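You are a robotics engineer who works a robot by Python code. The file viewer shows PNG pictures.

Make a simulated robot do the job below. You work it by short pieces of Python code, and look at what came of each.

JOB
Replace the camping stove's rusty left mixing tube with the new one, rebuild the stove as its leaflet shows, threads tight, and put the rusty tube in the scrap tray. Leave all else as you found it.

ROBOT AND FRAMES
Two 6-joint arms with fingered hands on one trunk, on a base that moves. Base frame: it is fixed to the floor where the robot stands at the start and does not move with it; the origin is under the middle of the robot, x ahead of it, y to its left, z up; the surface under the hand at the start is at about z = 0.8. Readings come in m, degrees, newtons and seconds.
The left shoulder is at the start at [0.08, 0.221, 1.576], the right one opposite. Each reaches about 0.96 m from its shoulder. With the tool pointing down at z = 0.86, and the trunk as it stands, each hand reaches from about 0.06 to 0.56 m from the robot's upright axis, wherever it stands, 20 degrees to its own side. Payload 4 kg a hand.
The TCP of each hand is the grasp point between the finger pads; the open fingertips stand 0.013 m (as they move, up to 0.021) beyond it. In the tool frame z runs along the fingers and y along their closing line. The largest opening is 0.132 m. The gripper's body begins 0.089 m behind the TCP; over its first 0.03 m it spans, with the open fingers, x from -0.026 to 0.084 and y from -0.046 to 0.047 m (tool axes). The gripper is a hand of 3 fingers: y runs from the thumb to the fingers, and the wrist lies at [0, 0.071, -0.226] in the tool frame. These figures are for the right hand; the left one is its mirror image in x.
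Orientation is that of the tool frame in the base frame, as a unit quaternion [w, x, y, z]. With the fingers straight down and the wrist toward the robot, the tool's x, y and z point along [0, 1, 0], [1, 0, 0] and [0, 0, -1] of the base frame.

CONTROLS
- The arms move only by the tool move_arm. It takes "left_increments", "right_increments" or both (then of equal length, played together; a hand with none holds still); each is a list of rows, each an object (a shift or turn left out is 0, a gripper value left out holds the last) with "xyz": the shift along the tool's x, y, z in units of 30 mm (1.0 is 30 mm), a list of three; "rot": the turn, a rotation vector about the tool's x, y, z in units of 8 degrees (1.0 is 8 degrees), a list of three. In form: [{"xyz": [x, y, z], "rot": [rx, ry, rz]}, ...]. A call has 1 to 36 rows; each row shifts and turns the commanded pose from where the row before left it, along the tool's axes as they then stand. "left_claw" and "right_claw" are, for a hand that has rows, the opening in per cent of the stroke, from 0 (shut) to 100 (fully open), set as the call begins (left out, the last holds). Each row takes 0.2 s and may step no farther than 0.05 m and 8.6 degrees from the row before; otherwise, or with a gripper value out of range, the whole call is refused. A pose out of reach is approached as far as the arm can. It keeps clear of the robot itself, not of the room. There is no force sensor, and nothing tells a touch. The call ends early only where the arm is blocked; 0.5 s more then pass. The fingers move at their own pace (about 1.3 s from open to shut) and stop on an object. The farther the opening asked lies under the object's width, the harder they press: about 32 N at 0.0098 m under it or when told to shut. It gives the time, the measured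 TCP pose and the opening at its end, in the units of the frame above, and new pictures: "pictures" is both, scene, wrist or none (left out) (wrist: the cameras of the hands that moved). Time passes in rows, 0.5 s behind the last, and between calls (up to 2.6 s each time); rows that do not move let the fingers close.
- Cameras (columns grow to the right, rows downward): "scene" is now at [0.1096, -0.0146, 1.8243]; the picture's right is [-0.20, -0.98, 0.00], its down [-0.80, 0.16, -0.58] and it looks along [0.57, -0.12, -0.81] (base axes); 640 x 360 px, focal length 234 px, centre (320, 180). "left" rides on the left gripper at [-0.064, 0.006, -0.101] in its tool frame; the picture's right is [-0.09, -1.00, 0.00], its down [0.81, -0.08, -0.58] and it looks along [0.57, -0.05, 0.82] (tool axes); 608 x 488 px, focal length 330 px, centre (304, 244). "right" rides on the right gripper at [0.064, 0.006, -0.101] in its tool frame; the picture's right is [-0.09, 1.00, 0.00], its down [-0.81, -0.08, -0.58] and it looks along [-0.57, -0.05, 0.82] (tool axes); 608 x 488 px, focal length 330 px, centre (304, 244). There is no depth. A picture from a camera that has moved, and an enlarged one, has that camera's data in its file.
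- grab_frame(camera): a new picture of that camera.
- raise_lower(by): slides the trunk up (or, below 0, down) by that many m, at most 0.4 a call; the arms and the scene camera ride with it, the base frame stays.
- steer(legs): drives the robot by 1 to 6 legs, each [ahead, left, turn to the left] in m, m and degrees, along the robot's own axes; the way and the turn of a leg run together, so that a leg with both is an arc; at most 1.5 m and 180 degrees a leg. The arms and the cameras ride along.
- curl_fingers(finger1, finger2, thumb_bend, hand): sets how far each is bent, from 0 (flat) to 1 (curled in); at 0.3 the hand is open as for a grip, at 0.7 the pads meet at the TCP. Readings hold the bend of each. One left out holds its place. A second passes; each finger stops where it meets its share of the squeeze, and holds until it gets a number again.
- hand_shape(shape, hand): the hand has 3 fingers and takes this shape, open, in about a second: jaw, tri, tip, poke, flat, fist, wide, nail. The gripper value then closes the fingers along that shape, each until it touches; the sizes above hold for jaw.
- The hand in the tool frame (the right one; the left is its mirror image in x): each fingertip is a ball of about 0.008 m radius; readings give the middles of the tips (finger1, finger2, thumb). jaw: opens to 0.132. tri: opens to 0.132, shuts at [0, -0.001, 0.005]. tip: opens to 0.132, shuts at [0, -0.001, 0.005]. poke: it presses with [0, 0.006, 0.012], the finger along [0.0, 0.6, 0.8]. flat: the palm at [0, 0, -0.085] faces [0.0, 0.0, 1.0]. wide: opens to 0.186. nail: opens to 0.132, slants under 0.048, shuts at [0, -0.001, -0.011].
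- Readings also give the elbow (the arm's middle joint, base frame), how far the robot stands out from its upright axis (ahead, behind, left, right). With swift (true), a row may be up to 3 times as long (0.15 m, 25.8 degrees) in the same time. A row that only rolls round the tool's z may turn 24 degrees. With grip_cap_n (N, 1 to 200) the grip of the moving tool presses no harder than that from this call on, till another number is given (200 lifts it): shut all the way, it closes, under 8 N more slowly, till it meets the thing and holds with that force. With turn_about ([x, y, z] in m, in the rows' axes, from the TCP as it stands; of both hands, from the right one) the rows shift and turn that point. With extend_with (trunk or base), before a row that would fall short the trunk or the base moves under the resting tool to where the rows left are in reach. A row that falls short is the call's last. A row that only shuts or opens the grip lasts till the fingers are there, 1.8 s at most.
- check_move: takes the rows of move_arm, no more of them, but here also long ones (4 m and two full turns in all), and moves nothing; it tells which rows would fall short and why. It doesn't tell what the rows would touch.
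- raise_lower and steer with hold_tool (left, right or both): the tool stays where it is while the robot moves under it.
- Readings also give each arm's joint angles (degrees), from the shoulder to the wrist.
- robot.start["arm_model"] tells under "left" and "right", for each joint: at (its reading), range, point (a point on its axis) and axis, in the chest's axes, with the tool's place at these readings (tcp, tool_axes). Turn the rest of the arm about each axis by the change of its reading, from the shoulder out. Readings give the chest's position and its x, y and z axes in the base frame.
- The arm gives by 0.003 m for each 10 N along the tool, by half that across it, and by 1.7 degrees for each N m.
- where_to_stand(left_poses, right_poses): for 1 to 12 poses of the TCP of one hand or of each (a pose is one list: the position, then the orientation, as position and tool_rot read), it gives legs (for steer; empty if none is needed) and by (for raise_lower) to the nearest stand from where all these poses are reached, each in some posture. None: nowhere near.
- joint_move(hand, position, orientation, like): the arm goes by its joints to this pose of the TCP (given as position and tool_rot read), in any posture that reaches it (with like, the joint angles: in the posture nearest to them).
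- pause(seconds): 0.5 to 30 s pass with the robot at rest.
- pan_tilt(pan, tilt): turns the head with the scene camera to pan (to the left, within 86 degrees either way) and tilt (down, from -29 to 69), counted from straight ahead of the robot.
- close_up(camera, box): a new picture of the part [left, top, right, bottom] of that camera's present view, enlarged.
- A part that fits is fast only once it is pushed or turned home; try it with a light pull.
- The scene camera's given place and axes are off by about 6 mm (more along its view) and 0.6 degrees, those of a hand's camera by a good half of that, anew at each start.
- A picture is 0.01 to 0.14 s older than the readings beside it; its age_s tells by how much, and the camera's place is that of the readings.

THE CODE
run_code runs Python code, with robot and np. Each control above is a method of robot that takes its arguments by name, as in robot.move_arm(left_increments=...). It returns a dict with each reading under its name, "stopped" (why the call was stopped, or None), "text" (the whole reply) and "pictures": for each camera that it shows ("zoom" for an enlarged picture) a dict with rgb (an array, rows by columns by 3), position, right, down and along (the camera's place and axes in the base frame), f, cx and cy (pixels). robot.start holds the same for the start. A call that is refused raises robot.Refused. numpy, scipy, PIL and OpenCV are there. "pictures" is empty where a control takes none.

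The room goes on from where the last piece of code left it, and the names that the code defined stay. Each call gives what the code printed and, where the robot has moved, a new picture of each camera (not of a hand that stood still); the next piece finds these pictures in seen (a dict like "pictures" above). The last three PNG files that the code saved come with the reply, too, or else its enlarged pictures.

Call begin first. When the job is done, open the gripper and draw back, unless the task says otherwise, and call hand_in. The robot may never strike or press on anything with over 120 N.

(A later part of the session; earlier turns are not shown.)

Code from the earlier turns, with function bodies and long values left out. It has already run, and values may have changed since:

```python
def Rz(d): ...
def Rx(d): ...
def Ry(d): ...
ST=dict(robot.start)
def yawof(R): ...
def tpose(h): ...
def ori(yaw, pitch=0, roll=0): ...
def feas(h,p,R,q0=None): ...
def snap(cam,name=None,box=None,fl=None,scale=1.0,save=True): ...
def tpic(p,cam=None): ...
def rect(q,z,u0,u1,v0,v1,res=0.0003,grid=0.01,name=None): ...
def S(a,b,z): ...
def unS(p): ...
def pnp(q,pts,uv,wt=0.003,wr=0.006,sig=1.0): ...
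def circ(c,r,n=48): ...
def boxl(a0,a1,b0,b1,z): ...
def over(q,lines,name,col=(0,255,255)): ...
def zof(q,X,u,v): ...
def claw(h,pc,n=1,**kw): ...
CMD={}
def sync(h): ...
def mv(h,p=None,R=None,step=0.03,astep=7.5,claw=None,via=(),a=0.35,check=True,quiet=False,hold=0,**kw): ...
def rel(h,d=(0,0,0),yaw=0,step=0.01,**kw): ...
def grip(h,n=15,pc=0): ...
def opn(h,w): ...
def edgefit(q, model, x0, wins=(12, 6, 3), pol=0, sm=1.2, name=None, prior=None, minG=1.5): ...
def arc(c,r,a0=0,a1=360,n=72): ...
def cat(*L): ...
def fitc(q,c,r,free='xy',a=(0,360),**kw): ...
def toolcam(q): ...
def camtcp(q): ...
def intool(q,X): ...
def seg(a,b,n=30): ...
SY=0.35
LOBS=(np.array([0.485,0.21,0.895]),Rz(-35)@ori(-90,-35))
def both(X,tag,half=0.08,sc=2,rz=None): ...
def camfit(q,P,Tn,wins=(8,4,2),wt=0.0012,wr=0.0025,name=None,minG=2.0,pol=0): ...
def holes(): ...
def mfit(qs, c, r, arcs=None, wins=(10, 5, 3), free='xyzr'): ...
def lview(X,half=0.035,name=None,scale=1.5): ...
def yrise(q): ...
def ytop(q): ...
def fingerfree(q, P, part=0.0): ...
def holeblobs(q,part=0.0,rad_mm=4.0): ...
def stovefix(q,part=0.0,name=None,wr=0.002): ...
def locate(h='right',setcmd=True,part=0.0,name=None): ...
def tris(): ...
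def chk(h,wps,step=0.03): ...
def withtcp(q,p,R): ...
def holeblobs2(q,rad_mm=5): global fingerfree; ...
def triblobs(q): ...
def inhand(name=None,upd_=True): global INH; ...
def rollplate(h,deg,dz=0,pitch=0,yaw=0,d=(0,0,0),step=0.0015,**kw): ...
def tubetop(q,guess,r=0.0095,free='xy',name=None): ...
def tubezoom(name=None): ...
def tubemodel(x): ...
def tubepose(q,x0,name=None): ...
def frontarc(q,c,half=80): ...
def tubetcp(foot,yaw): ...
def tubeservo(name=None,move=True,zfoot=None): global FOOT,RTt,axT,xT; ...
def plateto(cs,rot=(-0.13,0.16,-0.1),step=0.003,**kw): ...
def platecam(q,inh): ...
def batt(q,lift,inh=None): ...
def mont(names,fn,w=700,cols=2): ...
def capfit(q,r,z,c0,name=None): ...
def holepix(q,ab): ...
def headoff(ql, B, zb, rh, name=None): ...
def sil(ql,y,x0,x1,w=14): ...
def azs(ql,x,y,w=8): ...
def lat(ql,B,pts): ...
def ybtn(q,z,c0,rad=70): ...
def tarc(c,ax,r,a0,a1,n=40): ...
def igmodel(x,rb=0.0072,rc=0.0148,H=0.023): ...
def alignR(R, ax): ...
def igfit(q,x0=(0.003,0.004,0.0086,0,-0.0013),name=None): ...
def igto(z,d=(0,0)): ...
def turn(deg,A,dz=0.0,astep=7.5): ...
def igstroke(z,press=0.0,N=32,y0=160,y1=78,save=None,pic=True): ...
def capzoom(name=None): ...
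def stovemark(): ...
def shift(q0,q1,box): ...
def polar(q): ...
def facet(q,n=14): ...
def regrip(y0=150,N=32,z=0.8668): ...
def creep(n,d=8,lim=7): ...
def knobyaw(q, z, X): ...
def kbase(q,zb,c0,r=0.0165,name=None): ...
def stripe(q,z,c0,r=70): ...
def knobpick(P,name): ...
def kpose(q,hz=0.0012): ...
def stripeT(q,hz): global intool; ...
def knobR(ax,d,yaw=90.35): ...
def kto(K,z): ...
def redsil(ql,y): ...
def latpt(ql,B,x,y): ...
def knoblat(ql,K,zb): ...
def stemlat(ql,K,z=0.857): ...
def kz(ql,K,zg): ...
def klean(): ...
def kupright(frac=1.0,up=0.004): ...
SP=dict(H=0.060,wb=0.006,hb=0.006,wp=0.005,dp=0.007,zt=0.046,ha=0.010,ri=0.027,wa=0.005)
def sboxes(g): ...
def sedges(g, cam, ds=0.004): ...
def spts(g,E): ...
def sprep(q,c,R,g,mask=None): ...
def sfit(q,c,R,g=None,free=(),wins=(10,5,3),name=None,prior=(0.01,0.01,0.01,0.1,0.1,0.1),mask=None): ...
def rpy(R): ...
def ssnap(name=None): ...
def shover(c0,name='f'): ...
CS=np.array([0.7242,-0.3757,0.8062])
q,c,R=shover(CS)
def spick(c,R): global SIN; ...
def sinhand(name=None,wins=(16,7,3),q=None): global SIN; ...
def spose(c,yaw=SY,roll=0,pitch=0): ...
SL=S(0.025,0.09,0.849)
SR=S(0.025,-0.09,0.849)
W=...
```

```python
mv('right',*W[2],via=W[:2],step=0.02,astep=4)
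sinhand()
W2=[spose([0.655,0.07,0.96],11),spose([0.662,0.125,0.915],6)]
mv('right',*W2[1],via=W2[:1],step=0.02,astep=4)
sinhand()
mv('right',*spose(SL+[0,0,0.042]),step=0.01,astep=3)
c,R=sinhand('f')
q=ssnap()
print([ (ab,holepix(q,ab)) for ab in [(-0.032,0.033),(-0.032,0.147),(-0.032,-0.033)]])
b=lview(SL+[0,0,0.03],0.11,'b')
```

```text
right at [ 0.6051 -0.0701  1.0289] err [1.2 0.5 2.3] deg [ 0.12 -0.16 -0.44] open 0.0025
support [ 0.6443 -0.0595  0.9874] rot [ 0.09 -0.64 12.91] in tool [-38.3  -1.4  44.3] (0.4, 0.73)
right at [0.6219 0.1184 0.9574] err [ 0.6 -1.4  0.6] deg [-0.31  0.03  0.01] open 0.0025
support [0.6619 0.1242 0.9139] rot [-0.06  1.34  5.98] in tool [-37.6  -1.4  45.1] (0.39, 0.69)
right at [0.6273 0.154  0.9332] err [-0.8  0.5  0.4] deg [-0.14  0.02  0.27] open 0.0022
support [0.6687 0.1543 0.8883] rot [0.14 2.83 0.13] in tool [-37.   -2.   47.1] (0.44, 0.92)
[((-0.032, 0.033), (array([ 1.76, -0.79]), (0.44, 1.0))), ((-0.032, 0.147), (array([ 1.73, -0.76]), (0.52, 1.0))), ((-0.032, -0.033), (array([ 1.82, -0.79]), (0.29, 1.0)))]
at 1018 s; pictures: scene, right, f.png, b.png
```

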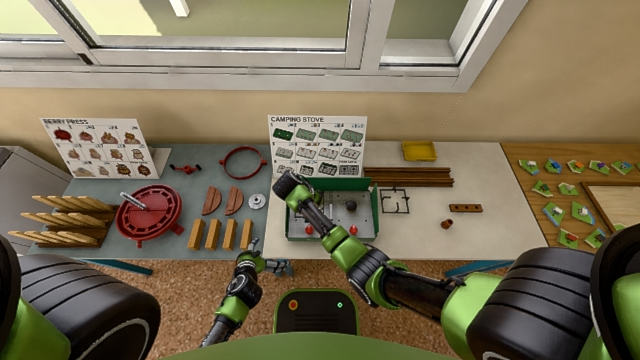

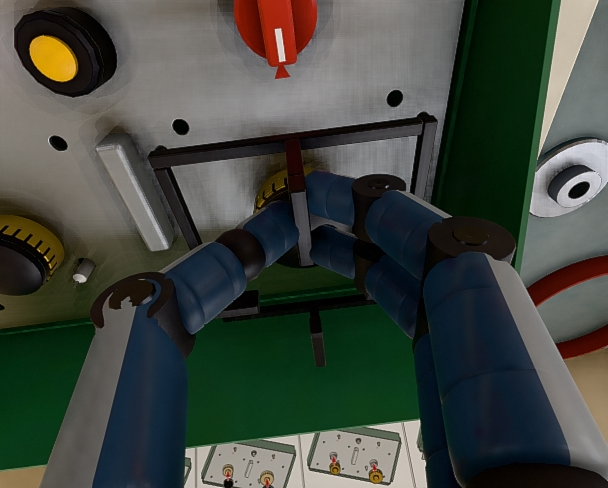

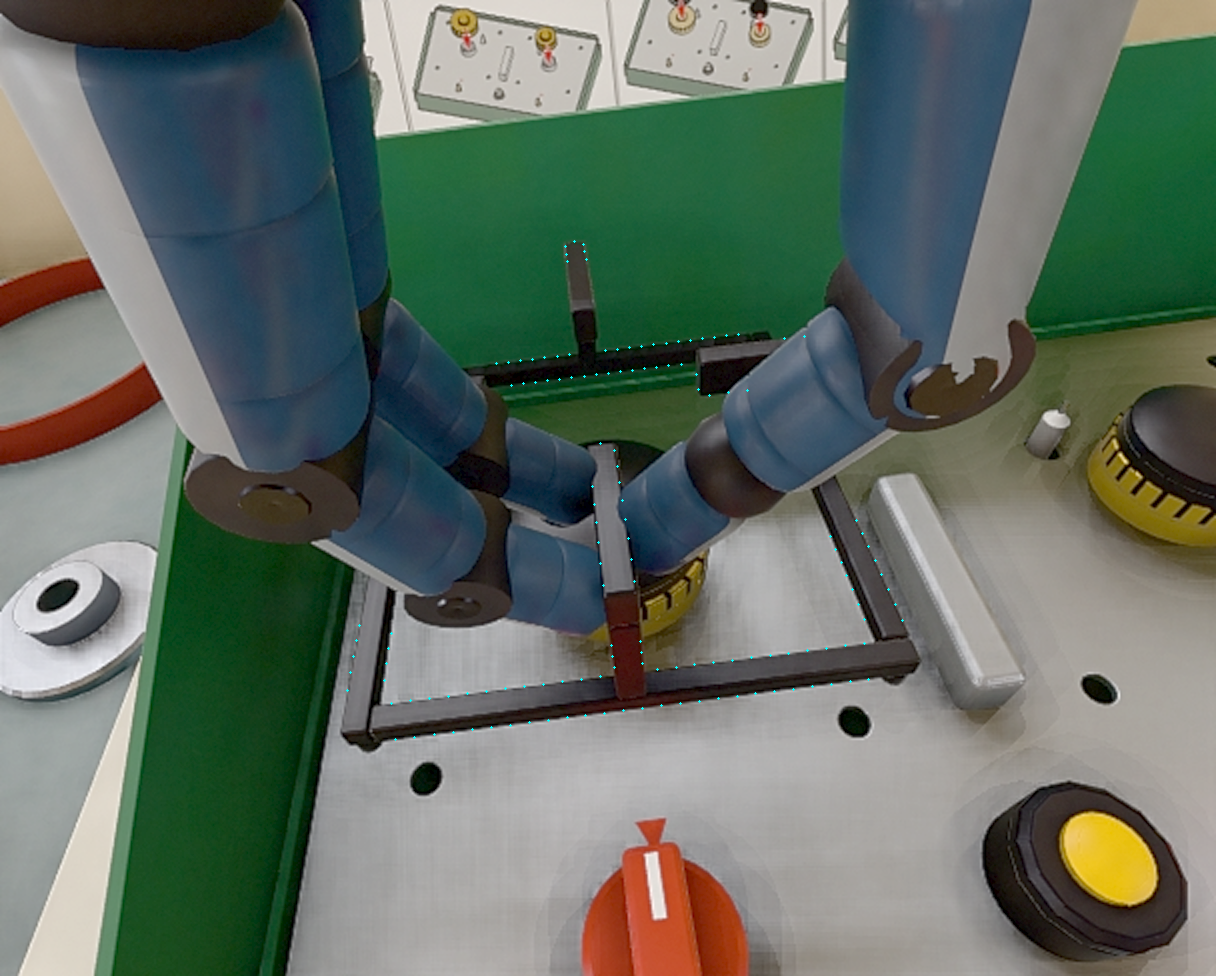

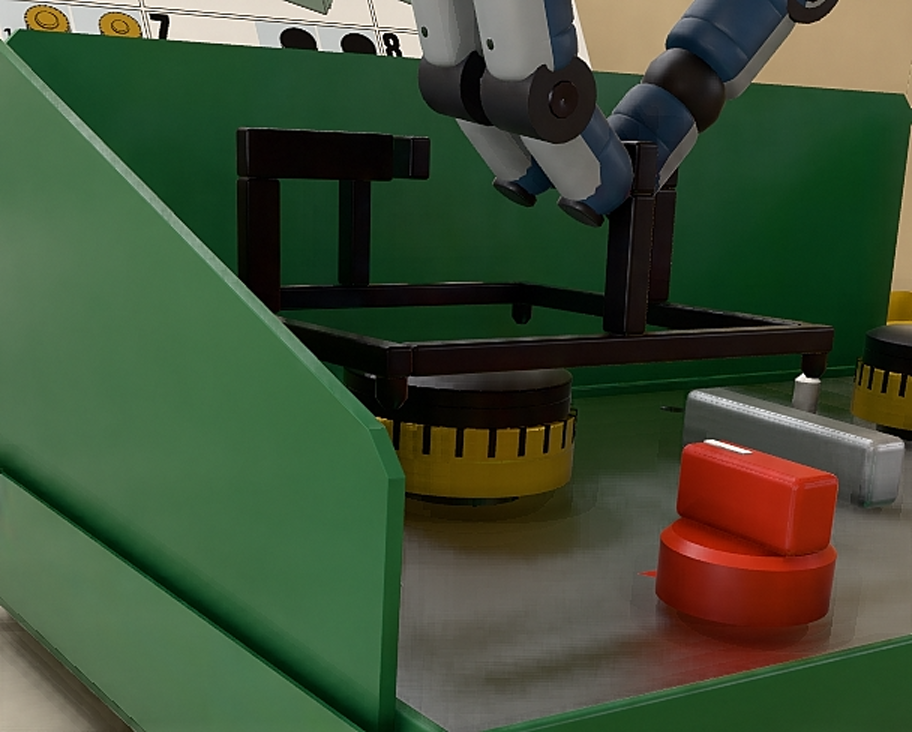

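```python
def smeas(holes,name=None):
    q=ssnap(); c,R=sinhand(name,q=q); H=[holepix(q,ab) for ab in holes]; ok=[h[0] for h in H if h[1][1]>0.7]
    d=np.mean(ok,0)/1000 if ok else np.zeros(2); cp=c-np.r_[d,0]; print('  holes',[tuple(h[0]) for h in H],len(ok),'-> support vs plate',np.round(unS(cp)*1000,1)); return cp,R
def sservo(cp,R,tgt,gain=0.8,step=0.004,rot=True,pitch=0):
    p,Rt=CMD['right']; Q=(Ry(pitch)@Rz(SY))@R.T if rot else np.eye(3); d=np.asarray(tgt)-cp; d[:2]*=gain
    arm=Rt@SIN[0]; mv('right',p+arm+d-Q@arm,Q@Rt,a=0,check=False,step=step,astep=2)
HL=[(-0.032,0.033),(-0.032,0.147),(-0.032,-0.033)]
cp,R=smeas(HL)
sservo(cp,R,SL+[0,0,0.018],step=0.006)
cp,R=smeas(HL)
sservo(cp,R,SL+[0,0,0.010],step=0.003)
cp,R=smeas(HL,'f')
b=lview(S(-0.032,0.09,0.858),0.08,'b')
```

```text
support [0.6687 0.1543 0.8883] rot [0.13 2.83 0.13] in tool [-37.   -2.   47.1] (0.42, 0.91)
  holes [(np.float64(1.76), np.float64(-0.79)), (np.float64(1.73), np.float64(-0.76)), (np.float64(1.82), np.float64(-0.8))] 3 -> support vs plate [ 22.6  90.7 888.3]
right at [0.6275 0.1537 0.9094] err [-0.   0.7 -0.2] deg [-0.13 -0.03 -0.03] open 0.0022
support [0.6695 0.1533 0.8671] rot [-0.14  0.26 -0.05] in tool [-36.9  -1.9  47.3] (0.38, 0.95)
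  holes [(np.float64(1.1), np.float64(-1.38)), (np.float64(1.15), np.float64(-1.09)), (np.float64(1.28), np.float64(-1.87))] 3 -> support vs plate [ 24.   90.3 867.1]
right at [0.6283 0.1528 0.9014] err [0.1 0.3 0.1] deg [ 0.37 -0.08 -0.05] open 0.0022
support [0.6711 0.1532 0.8588] rot [ 0.39 -0.06  0.5 ] in tool [-37.   -1.9  47.3] (0.37, 0.91)
  holes [(np.float64(0.67), np.float64(-0.97)), (np.float64(0.53), np.float64(-1.44)), (np.float64(0.89), np.float64(-1.01))] 1 -> support vs plate [ 25.9  89.8 858.8]
at 1020 s; pictures: scene, right, f.png, b.png
```

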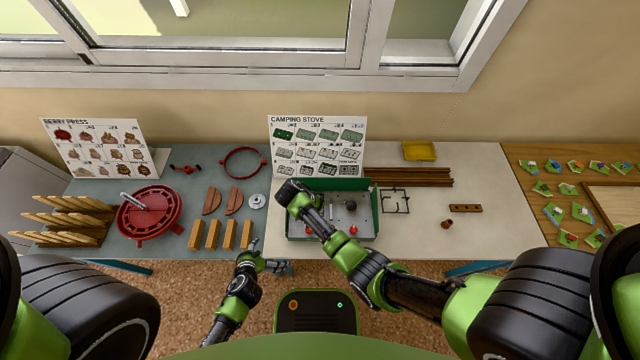

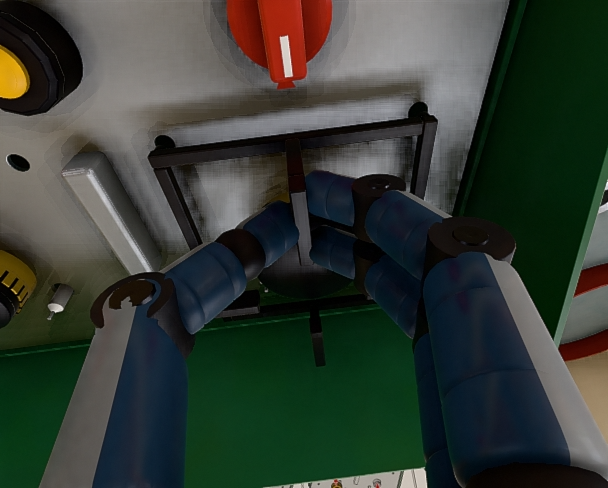

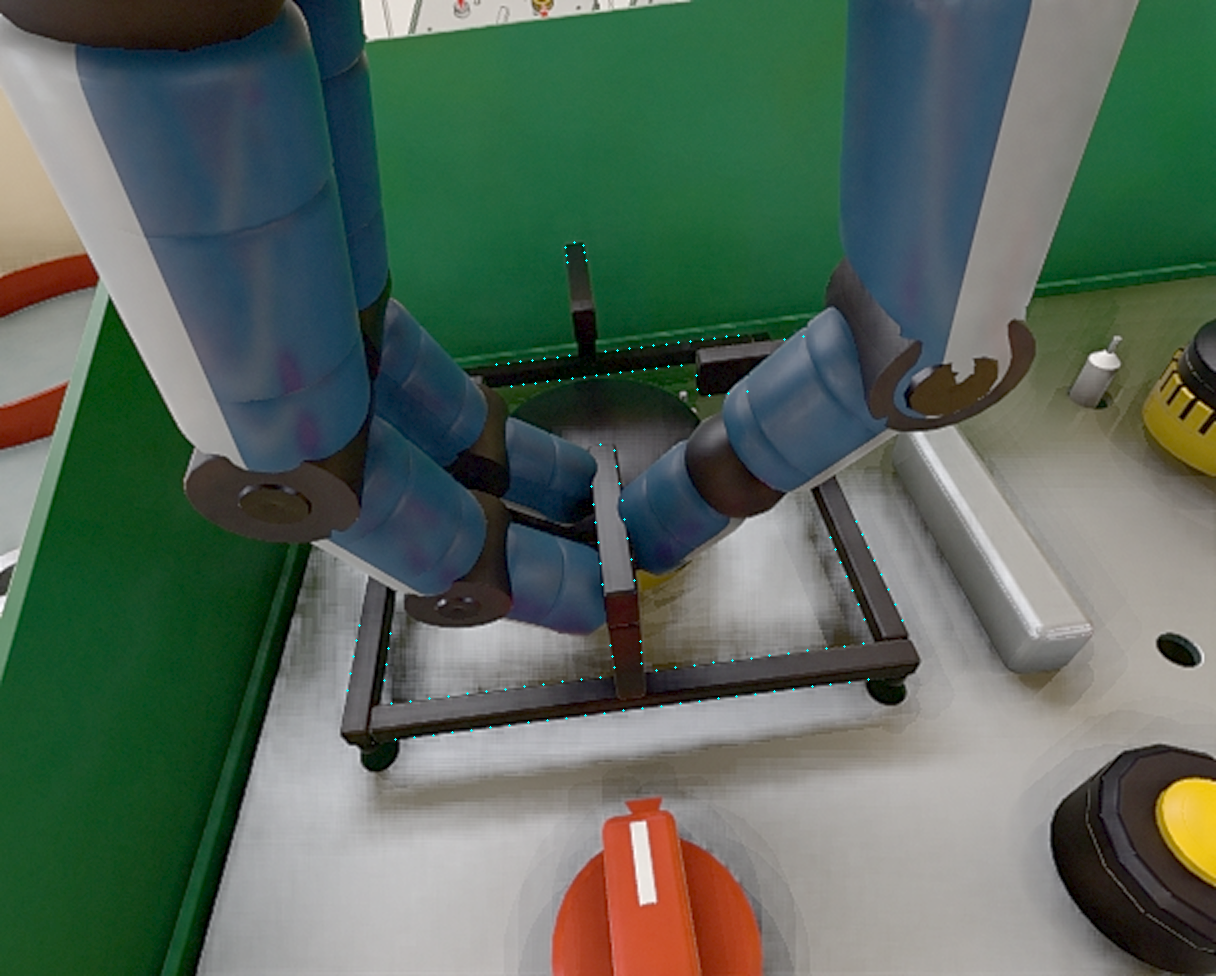

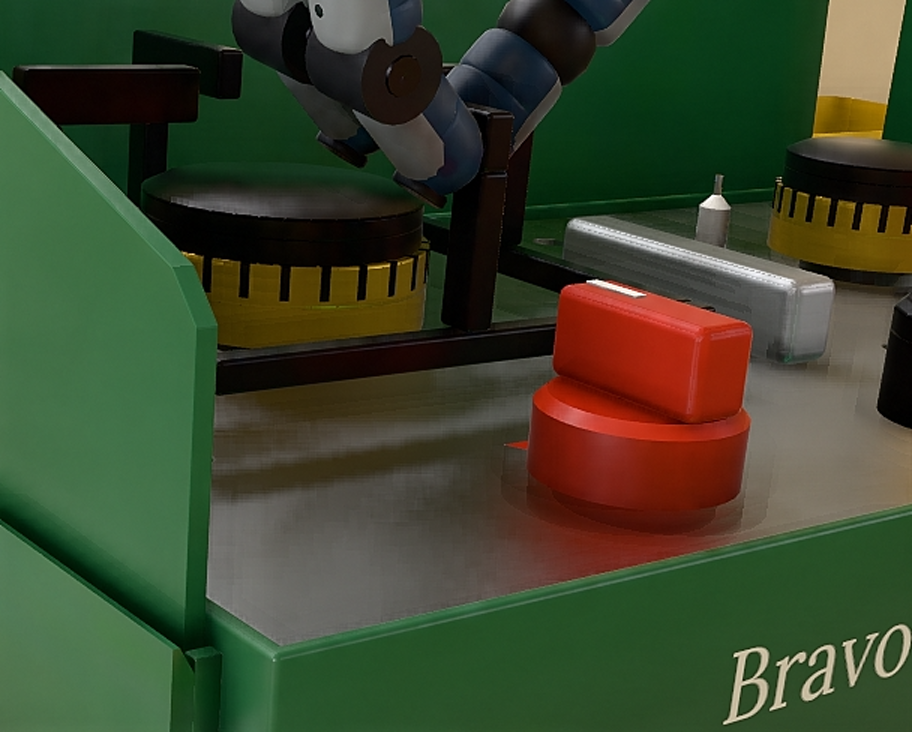

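```python
HL1=[(-0.032,-0.033)]
rel('right',[-0.0003,0,-0.005],step=0.001)
cp,R=smeas(HL1)
rel('right',[0,0,-0.0042],step=0.001)
cp,R=smeas(HL1,'f')
b=lview(S(-0.032,0.09,0.858),0.08,'b')
```

```text
right at [0.6291 0.1533 0.896 ] err [ 1.2  0.9 -0.3] deg [ 0.37 -0.08 -0.05] open 0.0022
support [0.6708 0.1536 0.8537] rot [ 0.39 -0.    0.57] in tool [-36.9  -1.9  47.4] (0.4, 0.85)
  holes [(np.float64(1.29), np.float64(-1.95))] 1 -> support vs plate [ 25.1  91.1 853.7]
right at [0.6278 0.1527 0.8917] err [-0.1  0.3 -0.4] deg [ 0.37 -0.08 -0.05] open 0.0022
support [0.6705 0.1525 0.8502] rot [ 0.41 -0.02  0.43] in tool [-36.8  -2.   47.3] (0.42, 0.82)
  holes [(np.float64(1.17), np.float64(-1.93))] 1 -> support vs plate [ 25.   90.  850.2]
at 1023 s; pictures: scene, right, f.png, b.png
```

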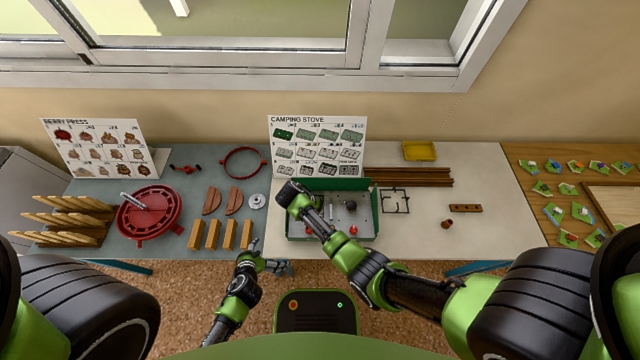

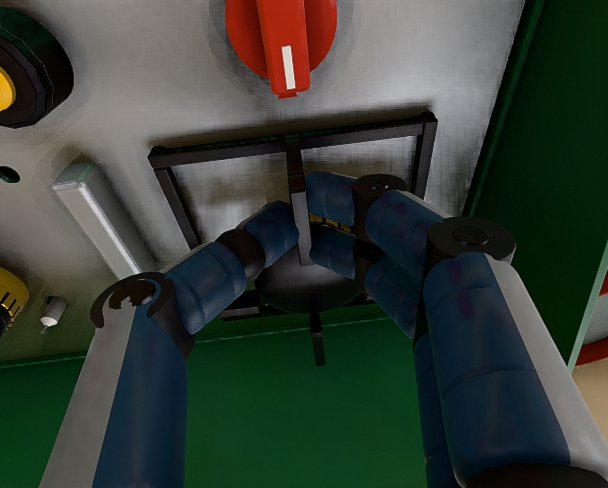

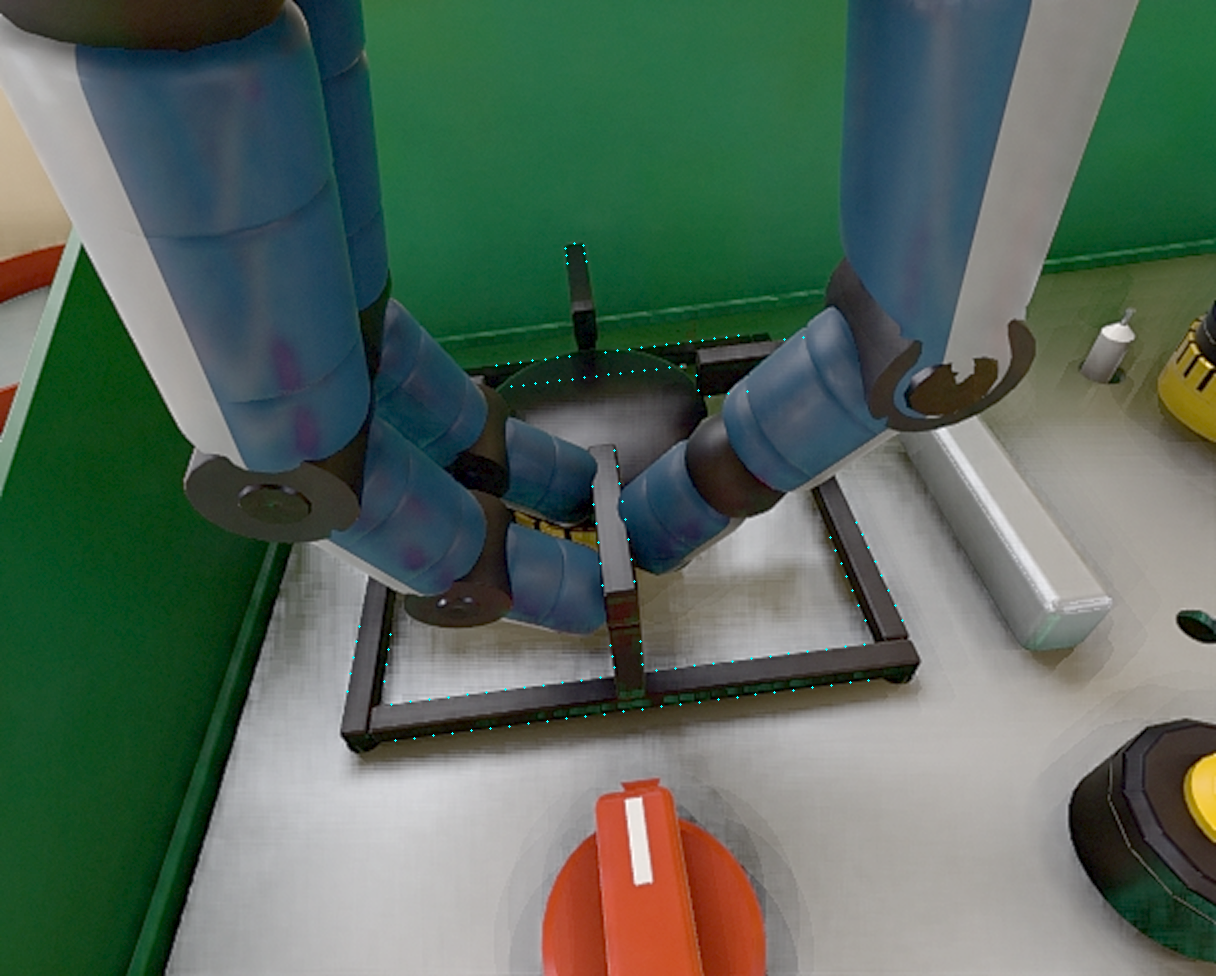

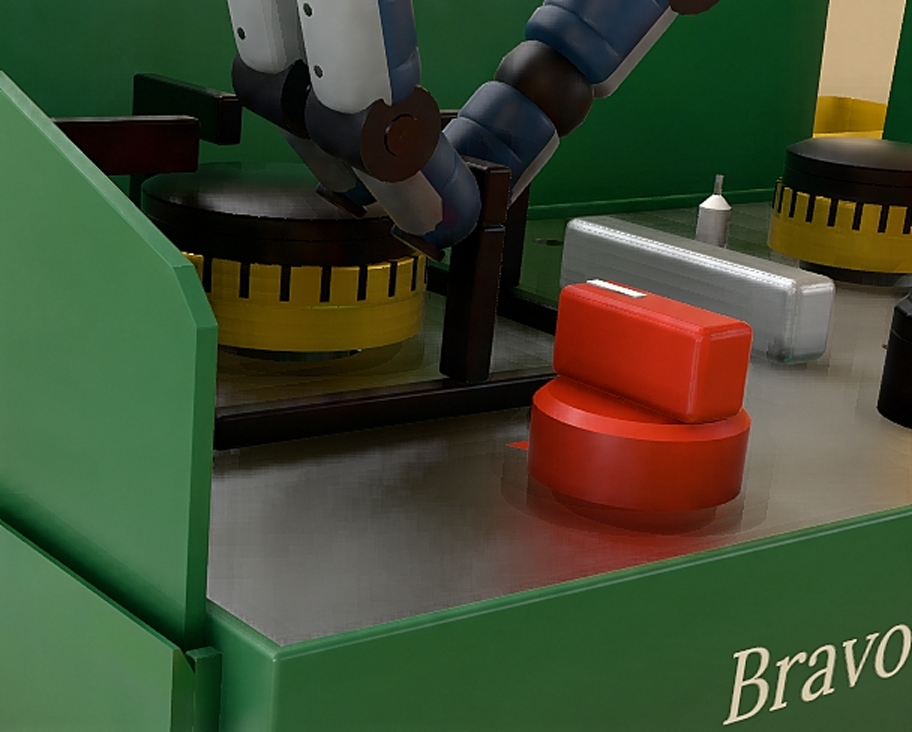

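```python
rel('right',[0,0,-0.001],step=0.001)
opn('right',0.027)
rel('right',[0,0,0.035],step=0.008)
q=ssnap('sL_set'); c,R,_,e=sfit(q,SL+[0.001,-0.001,0],Rz(SY),name='f'); print(unS(c),rpy(R),e,holepix(q,(-0.032,-0.033)))
b=lview(S(0.0,0.09,0.865),0.09,'sL_set_l')
```

```text
right at [0.629  0.1519 0.8907] err [ 1.2 -0.5 -0.4] deg [ 0.37 -0.08 -0.05] open 0.0022
right open 0.0283
right at [0.6271 0.1532 0.9264] err [-0.7  0.7  0.3] deg [ 0.26 -0.07 -0.05] open 0.0282
[0.0253 0.0882 0.8493] [-0.34  0.14  0.49] (0.36, 0.89) (array([ 0.76, -1.21]), (0.4, 1.0))
at 1026 s; pictures: scene, right, f.png, sL_set_l.png
```

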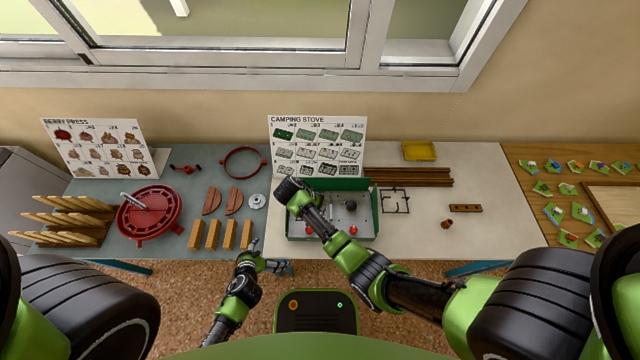

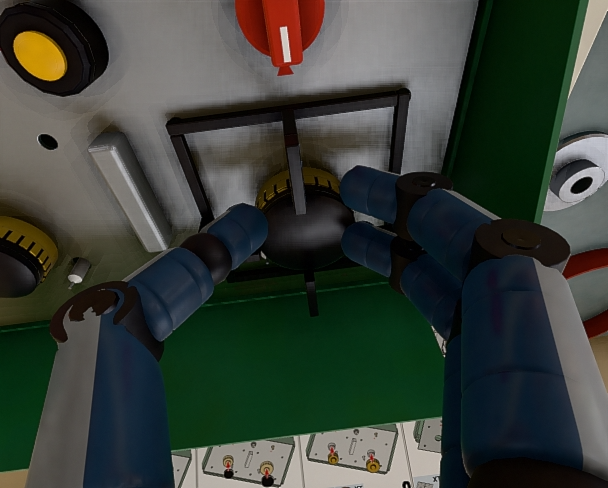

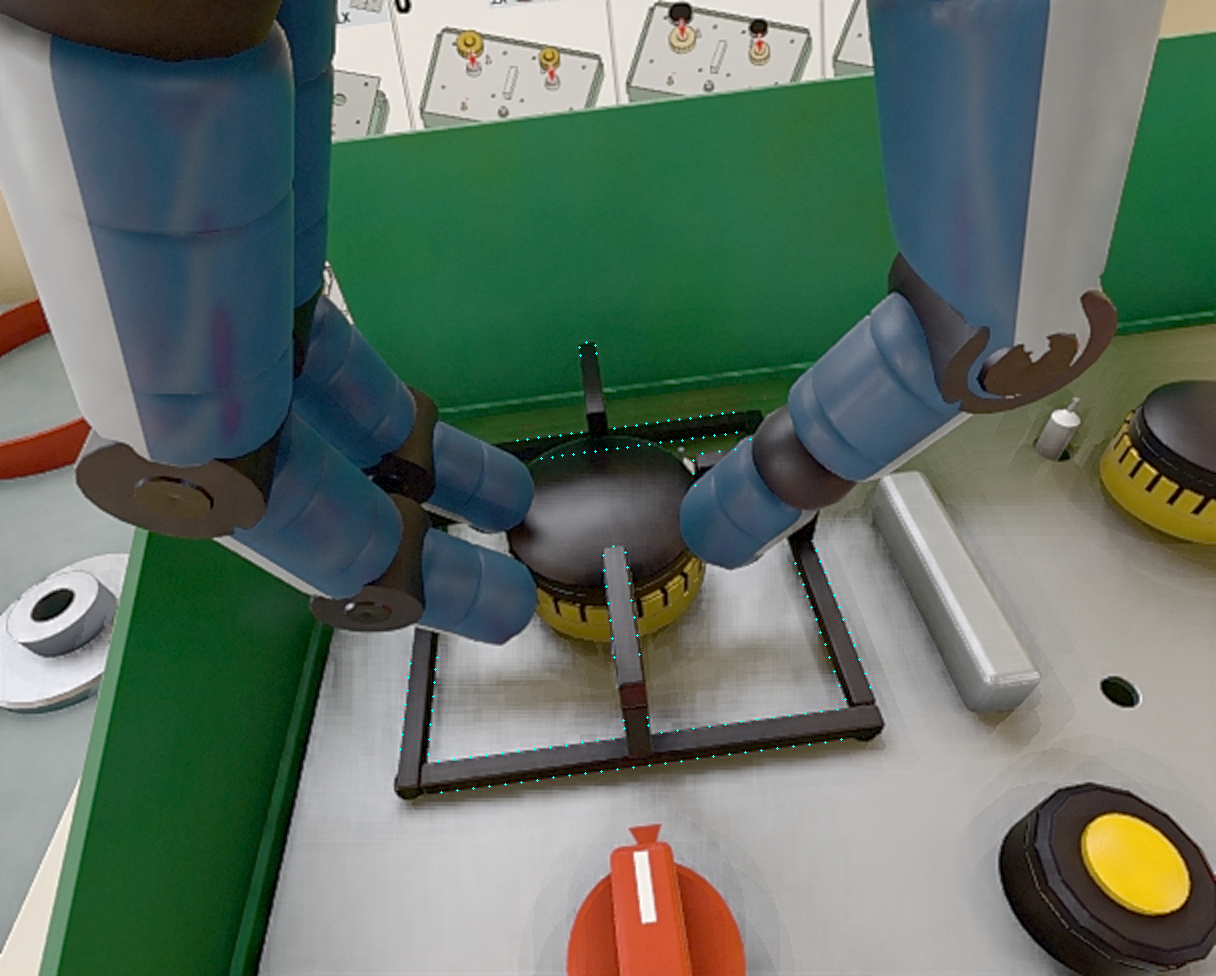

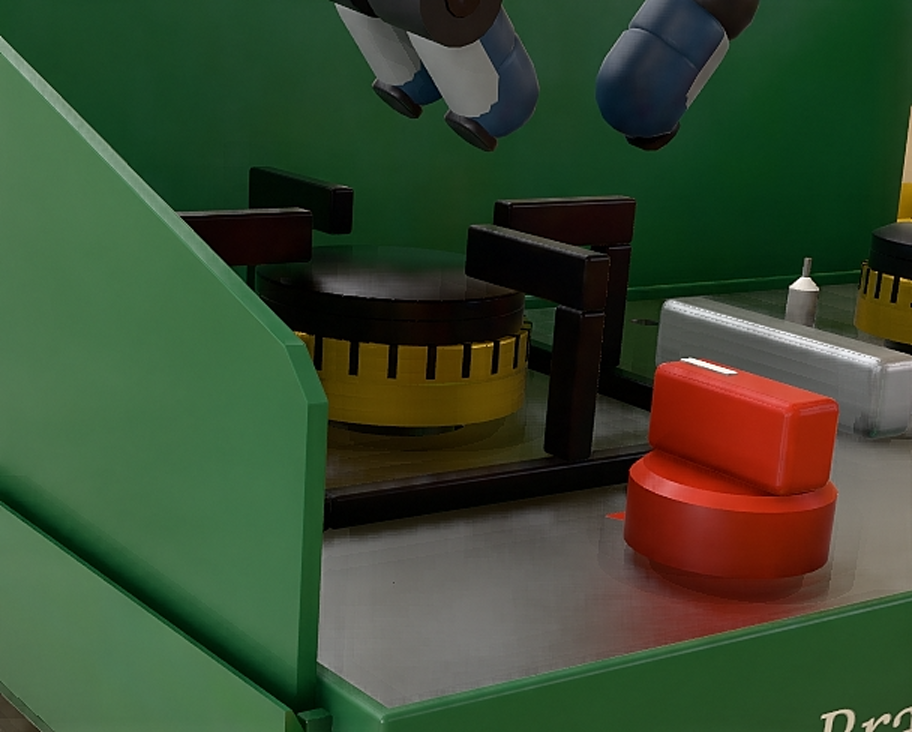

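```python
W=[([0.62,0.10,0.955],ori(99)),([0.60,-0.05,0.98],ori(103)),([0.62,-0.23,0.985],ori(101)),([0.68,-0.23,0.93],ori(93)),([0.681,-0.23,0.88],ori(90))]
mv('right',*W[-1],via=W[:-1])
mv('left',*LOBS)
LREF=tpic(robot.grab_frame(camera='left')['pictures']['left'],'left')
q,c,R=shover(np.array([0.7235,-0.2295,0.8062]))
```

```text
right at [ 0.683  -0.2305  0.8808] err [ 2.  -0.5  0.8] deg [ 0.34 -0.03  0.24] open 0.0283
left at [0.4848 0.2111 0.8934] err [-0.2  1.1 -1.6] deg [ 0.05 -0.07 -0.01] open 0.132
[ 0.7251 -0.2288  0.8053] [-0.09  0.08 -0.1 ] (0.35, 0.95) tcp [ 0.682  -0.2299  0.8787]
at 1032 s; pictures: scene, right, left, f.png
```

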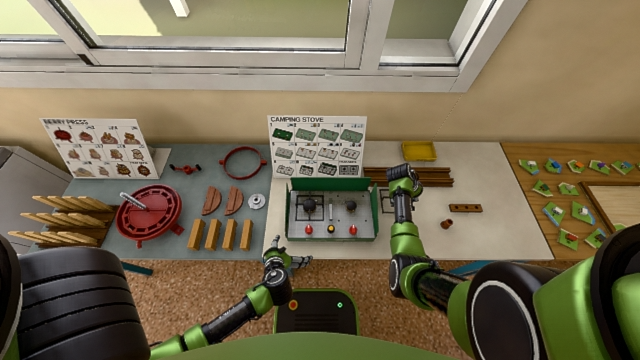

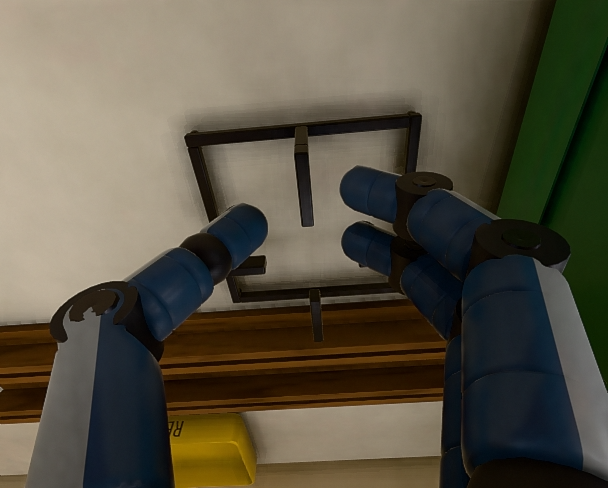

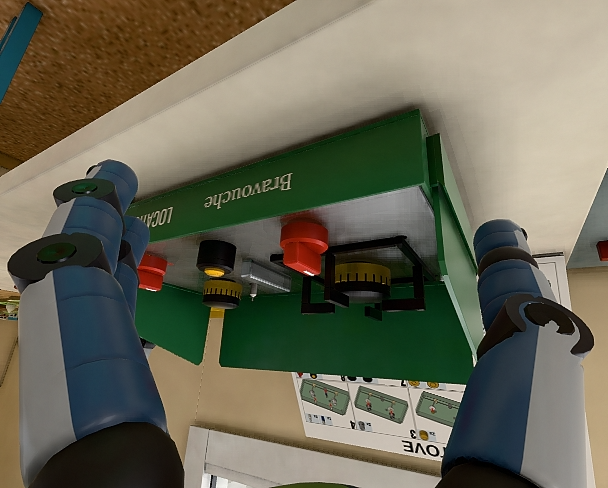

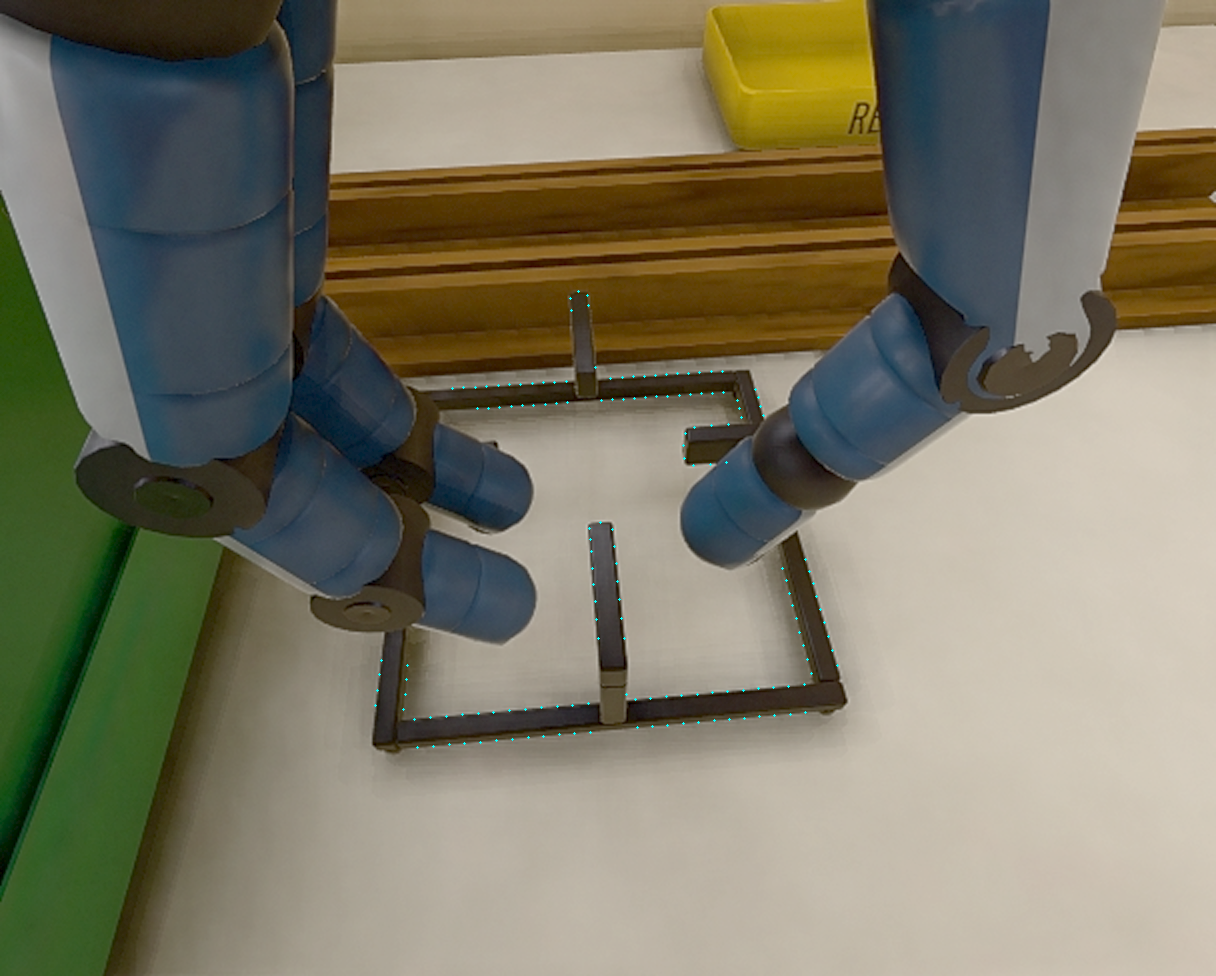

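```python
spick(c,R)
sinhand()
for dz in (0.004,0.006,0.01,0.02):
    rel('right',[0,0,dz],step=0.003); sinhand('f')
W=[spose([0.715,-0.24,0.93],3),spose([0.68,-0.22,0.985],10),spose([0.655,-0.015,0.985],12),spose([0.66,-0.005,0.93],4),spose(SR+[-0.002,0.005,0.045])]
for w in W: print(w[0],round(yawof(w[1]),1),feas('right',*w))
r=chk('right',W,0.025)
```

```text
right at [ 0.6828 -0.23    0.8612] err [-0.2 -0.9 -0.9] deg [-0.11  0.01 -0.12] open 0.0283
right at [ 0.6834 -0.2291  0.8486] err [-0.3 -0.7 -2.3] deg [-0.11  0.01 -0.12] open 0.0283
in tool [-42.6   0.   42.9] (0.38, 0.96)
right grip open 0.0049 [0.71, 0.71, 0.68] [[0.0125, 0.0068, 0.004], [-0.012, 0.007, 0.0051], [-0.0004, -0.0102, 0.0026]]
support [ 0.7252 -0.2308  0.8074] rot [-0.08  0.85  0.06] in tool [-42.3  -0.3  42.3] (0.39, 0.94)
right at [ 0.6819 -0.2284  0.8521] err [-1.8  0.1 -2.8] deg [ 0.    0.   -0.12] open 0.0049
support [ 0.7237 -0.2295  0.8121] rot [-1.1   0.08  0.01] in tool [-41.6  -1.1  41.5] (0.49, 0.7)
right at [ 0.6817 -0.2282  0.8592] err [-2.1  0.3 -1.7] deg [-0.1   0.12 -0.12] open 0.0049
support [ 0.7209 -0.2318  0.8187] rot [-3.04 -0.24  0.71] in tool [-40.4  -1.6  41.2] (0.49, 0.68)
right at [ 0.6829 -0.2293  0.8698] err [-0.8 -0.8 -1.1] deg [-0.09  0.24 -0.12] open 0.0049
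support [ 0.723  -0.2318  0.8286] rot [-3.25  0.13  0.66] in tool [-40.   -1.9  41.2] (0.58, 0.68)
right at [ 0.6828 -0.2293  0.8918] err [-0.9 -0.9  0.9] deg [-0.1   0.12 -0.12] open 0.0048
support [ 0.7217 -0.2318  0.8494] rot [-3.46 -0.49 -0.03] in tool [-40.2  -2.4  40.7] (0.61, 0.59)
[ 0.6753 -0.242   0.9713] 92.8 (array([  11.,    8.,   91.,  -36.,  -90., -107.]), 0.0)
[ 0.6409 -0.2268  1.0263] 99.8 (array([  11.,    3.,  107.,  -34.,  -95., -118.]), 0.0)
[ 0.6161 -0.0232  1.0263] 101.8 (array([ -20.,    2.,  109.,  -39., -112.,  -96.]), 0.0)
[ 0.6204 -0.0077  0.9713] 93.8 (array([ -22.,    3.,   98.,  -37., -110.,  -82.]), 0.0)
[ 0.6287 -0.0207  0.9353] 90.2 (array([ -19.,    4.,   91.,  -36., -106.,  -77.]), 0.0)
21 every row is in reach
right fingertips at the last pose, as now bent (base frame): [[0.609, 0.094, 0.931], [0.632, 0.099, 0.93], [0.624, 0.081, 0.932]]
at 1042 s; pictures: scene, right, f.png
```

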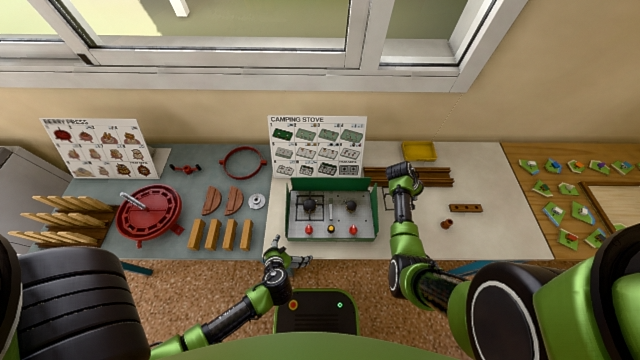

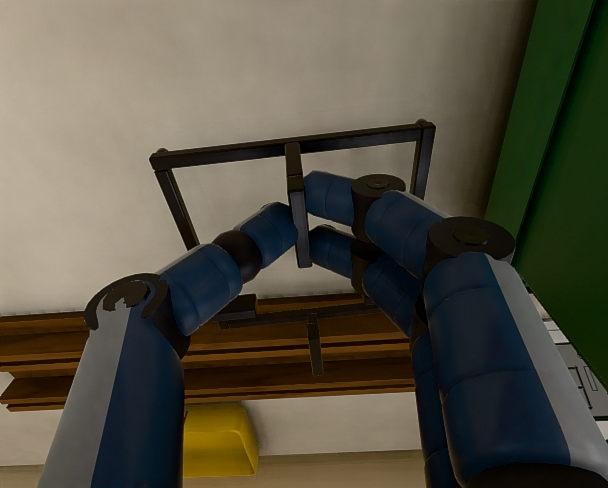

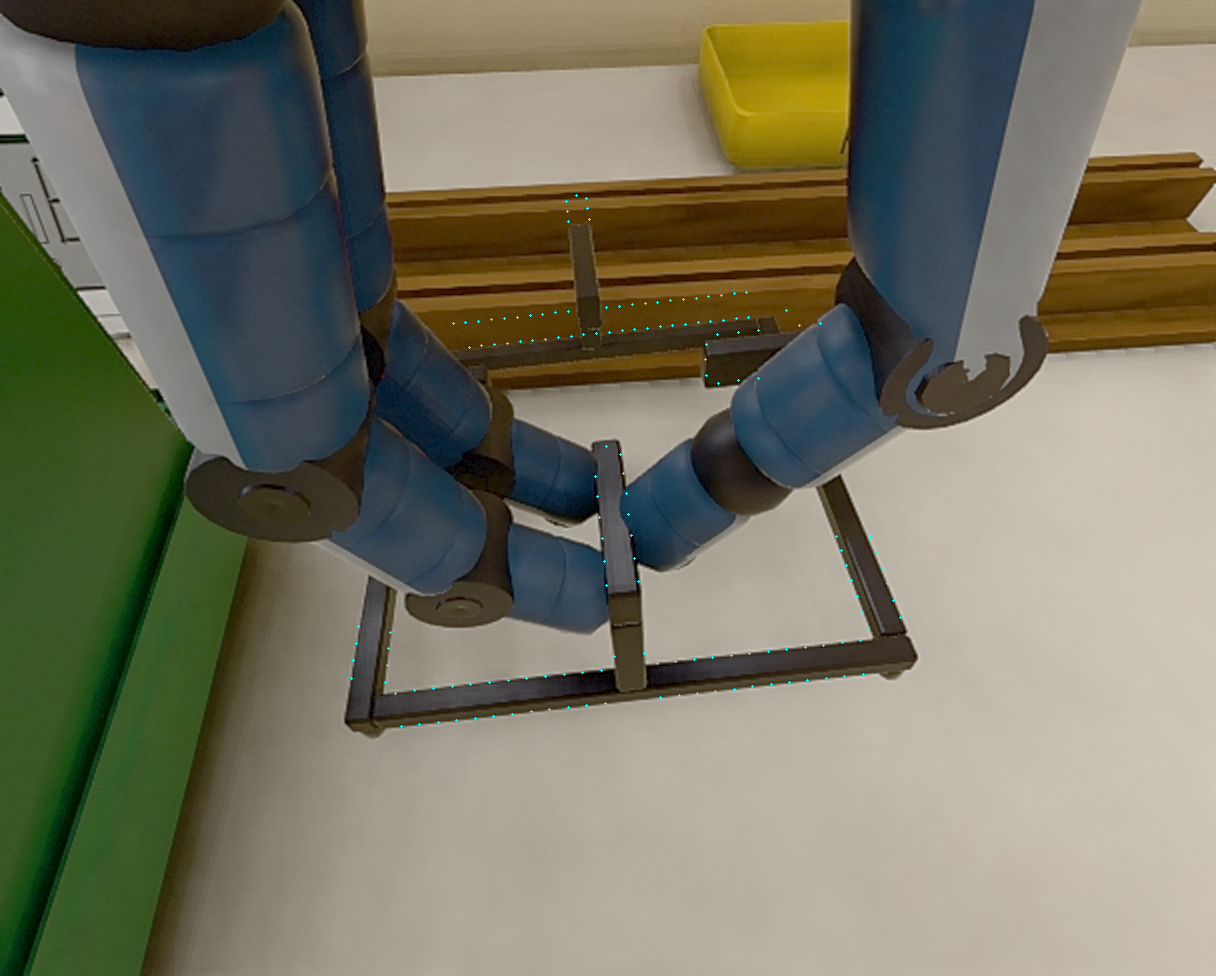

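```python
p,Rt=tpose('right'); SIN=(np.array([-0.0395,-0.0025,0.0448]),Rt.T@Ry(4.5)@Rx(-3.5))
sinhand('f0',wins=(8,5,3))
W=[spose([0.715,-0.24,0.93],3),spose([0.68,-0.22,0.988],10),spose([0.655,-0.010,0.988],12),spose([0.66,-0.005,0.93],4),spose(SR+[-0.002,0.005,0.045])]
for w in W: print(w[0],round(yawof(w[1]),1),feas('right',*w))
mv('right',*W[2],via=W[:2],step=0.02,astep=4)
sinhand()
mv('right',*spose([0.66,-0.005,0.93],4),step=0.015,astep=4)
sinhand()
mv('right',*spose(SR+[-0.001,0.002,0.042]),step=0.01,astep=3)
HR=[(-0.032,-0.033),(-0.032,-0.147)]
cp,R=smeas(HR,'f')
b=lview(SR+[0,0,0.03],0.09,'b')
```

```text
support [ 0.7209 -0.2321  0.8451] rot [-3.38  5.11 -0.21] in tool [-39.3  -2.7  45. ] (0.54, 0.88)
[ 0.672  -0.242   0.9715] 93.2 (array([  12.,    4.,   96.,  -34.,  -86., -105.]), 0.0)
[ 0.6376 -0.2272  1.0295] 100.2 (array([  12.,   -1.,  111.,  -32.,  -91., -116.]), 0.0)
[ 0.6128 -0.0187  1.0295] 102.2 (array([ -22.,   -2.,  113.,  -39., -109.,  -92.]), 0.0)
[ 0.617  -0.0078  0.9715] 94.2 (array([ -23.,   -1.,  102.,  -38., -107.,  -78.]), 0.0)
[ 0.6254 -0.0206  0.9355] 90.5 (array([ -21.,    0.,   95.,  -37., -103.,  -73.]), 0.0)
right at [ 0.6126 -0.0198  1.0297] err [-0.3 -1.1  0.2] deg [-0.05  0.17 -0.15] open 0.0047
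support [ 0.6551 -0.0128  0.9884] rot [-0.38 -1.36 10.75] in tool [-38.9  -3.8  44. ] (0.43, 0.7)
right at [ 0.618  -0.007   0.9733] err [-0.6  0.8  1.5] deg [ 0.2  -0.02 -0.03] open 0.0047
support [ 0.6594 -0.0049  0.9308] rot [ 0.21 -0.33  3.61] in tool [-39.2  -4.   43.5] (0.33, 0.7)
right at [ 0.6289 -0.0223  0.9323] err [ 0.9  1.4 -0.2] deg [ 0.2  -0.11 -0.06] open 0.0047
support [ 0.6685 -0.0236  0.8866] rot [-0.16  2.93  0.24] in tool [-38.6  -4.5  46.1] (0.4, 0.9)
  holes [(np.float64(-0.15), np.float64(-0.78)), (np.float64(-0.15), np.float64(-0.0))] 2 -> support vs plate [ 23.2 -87.7 886.6]
at 1050 s; pictures: scene, right, f0.png, f.png, b.png
```

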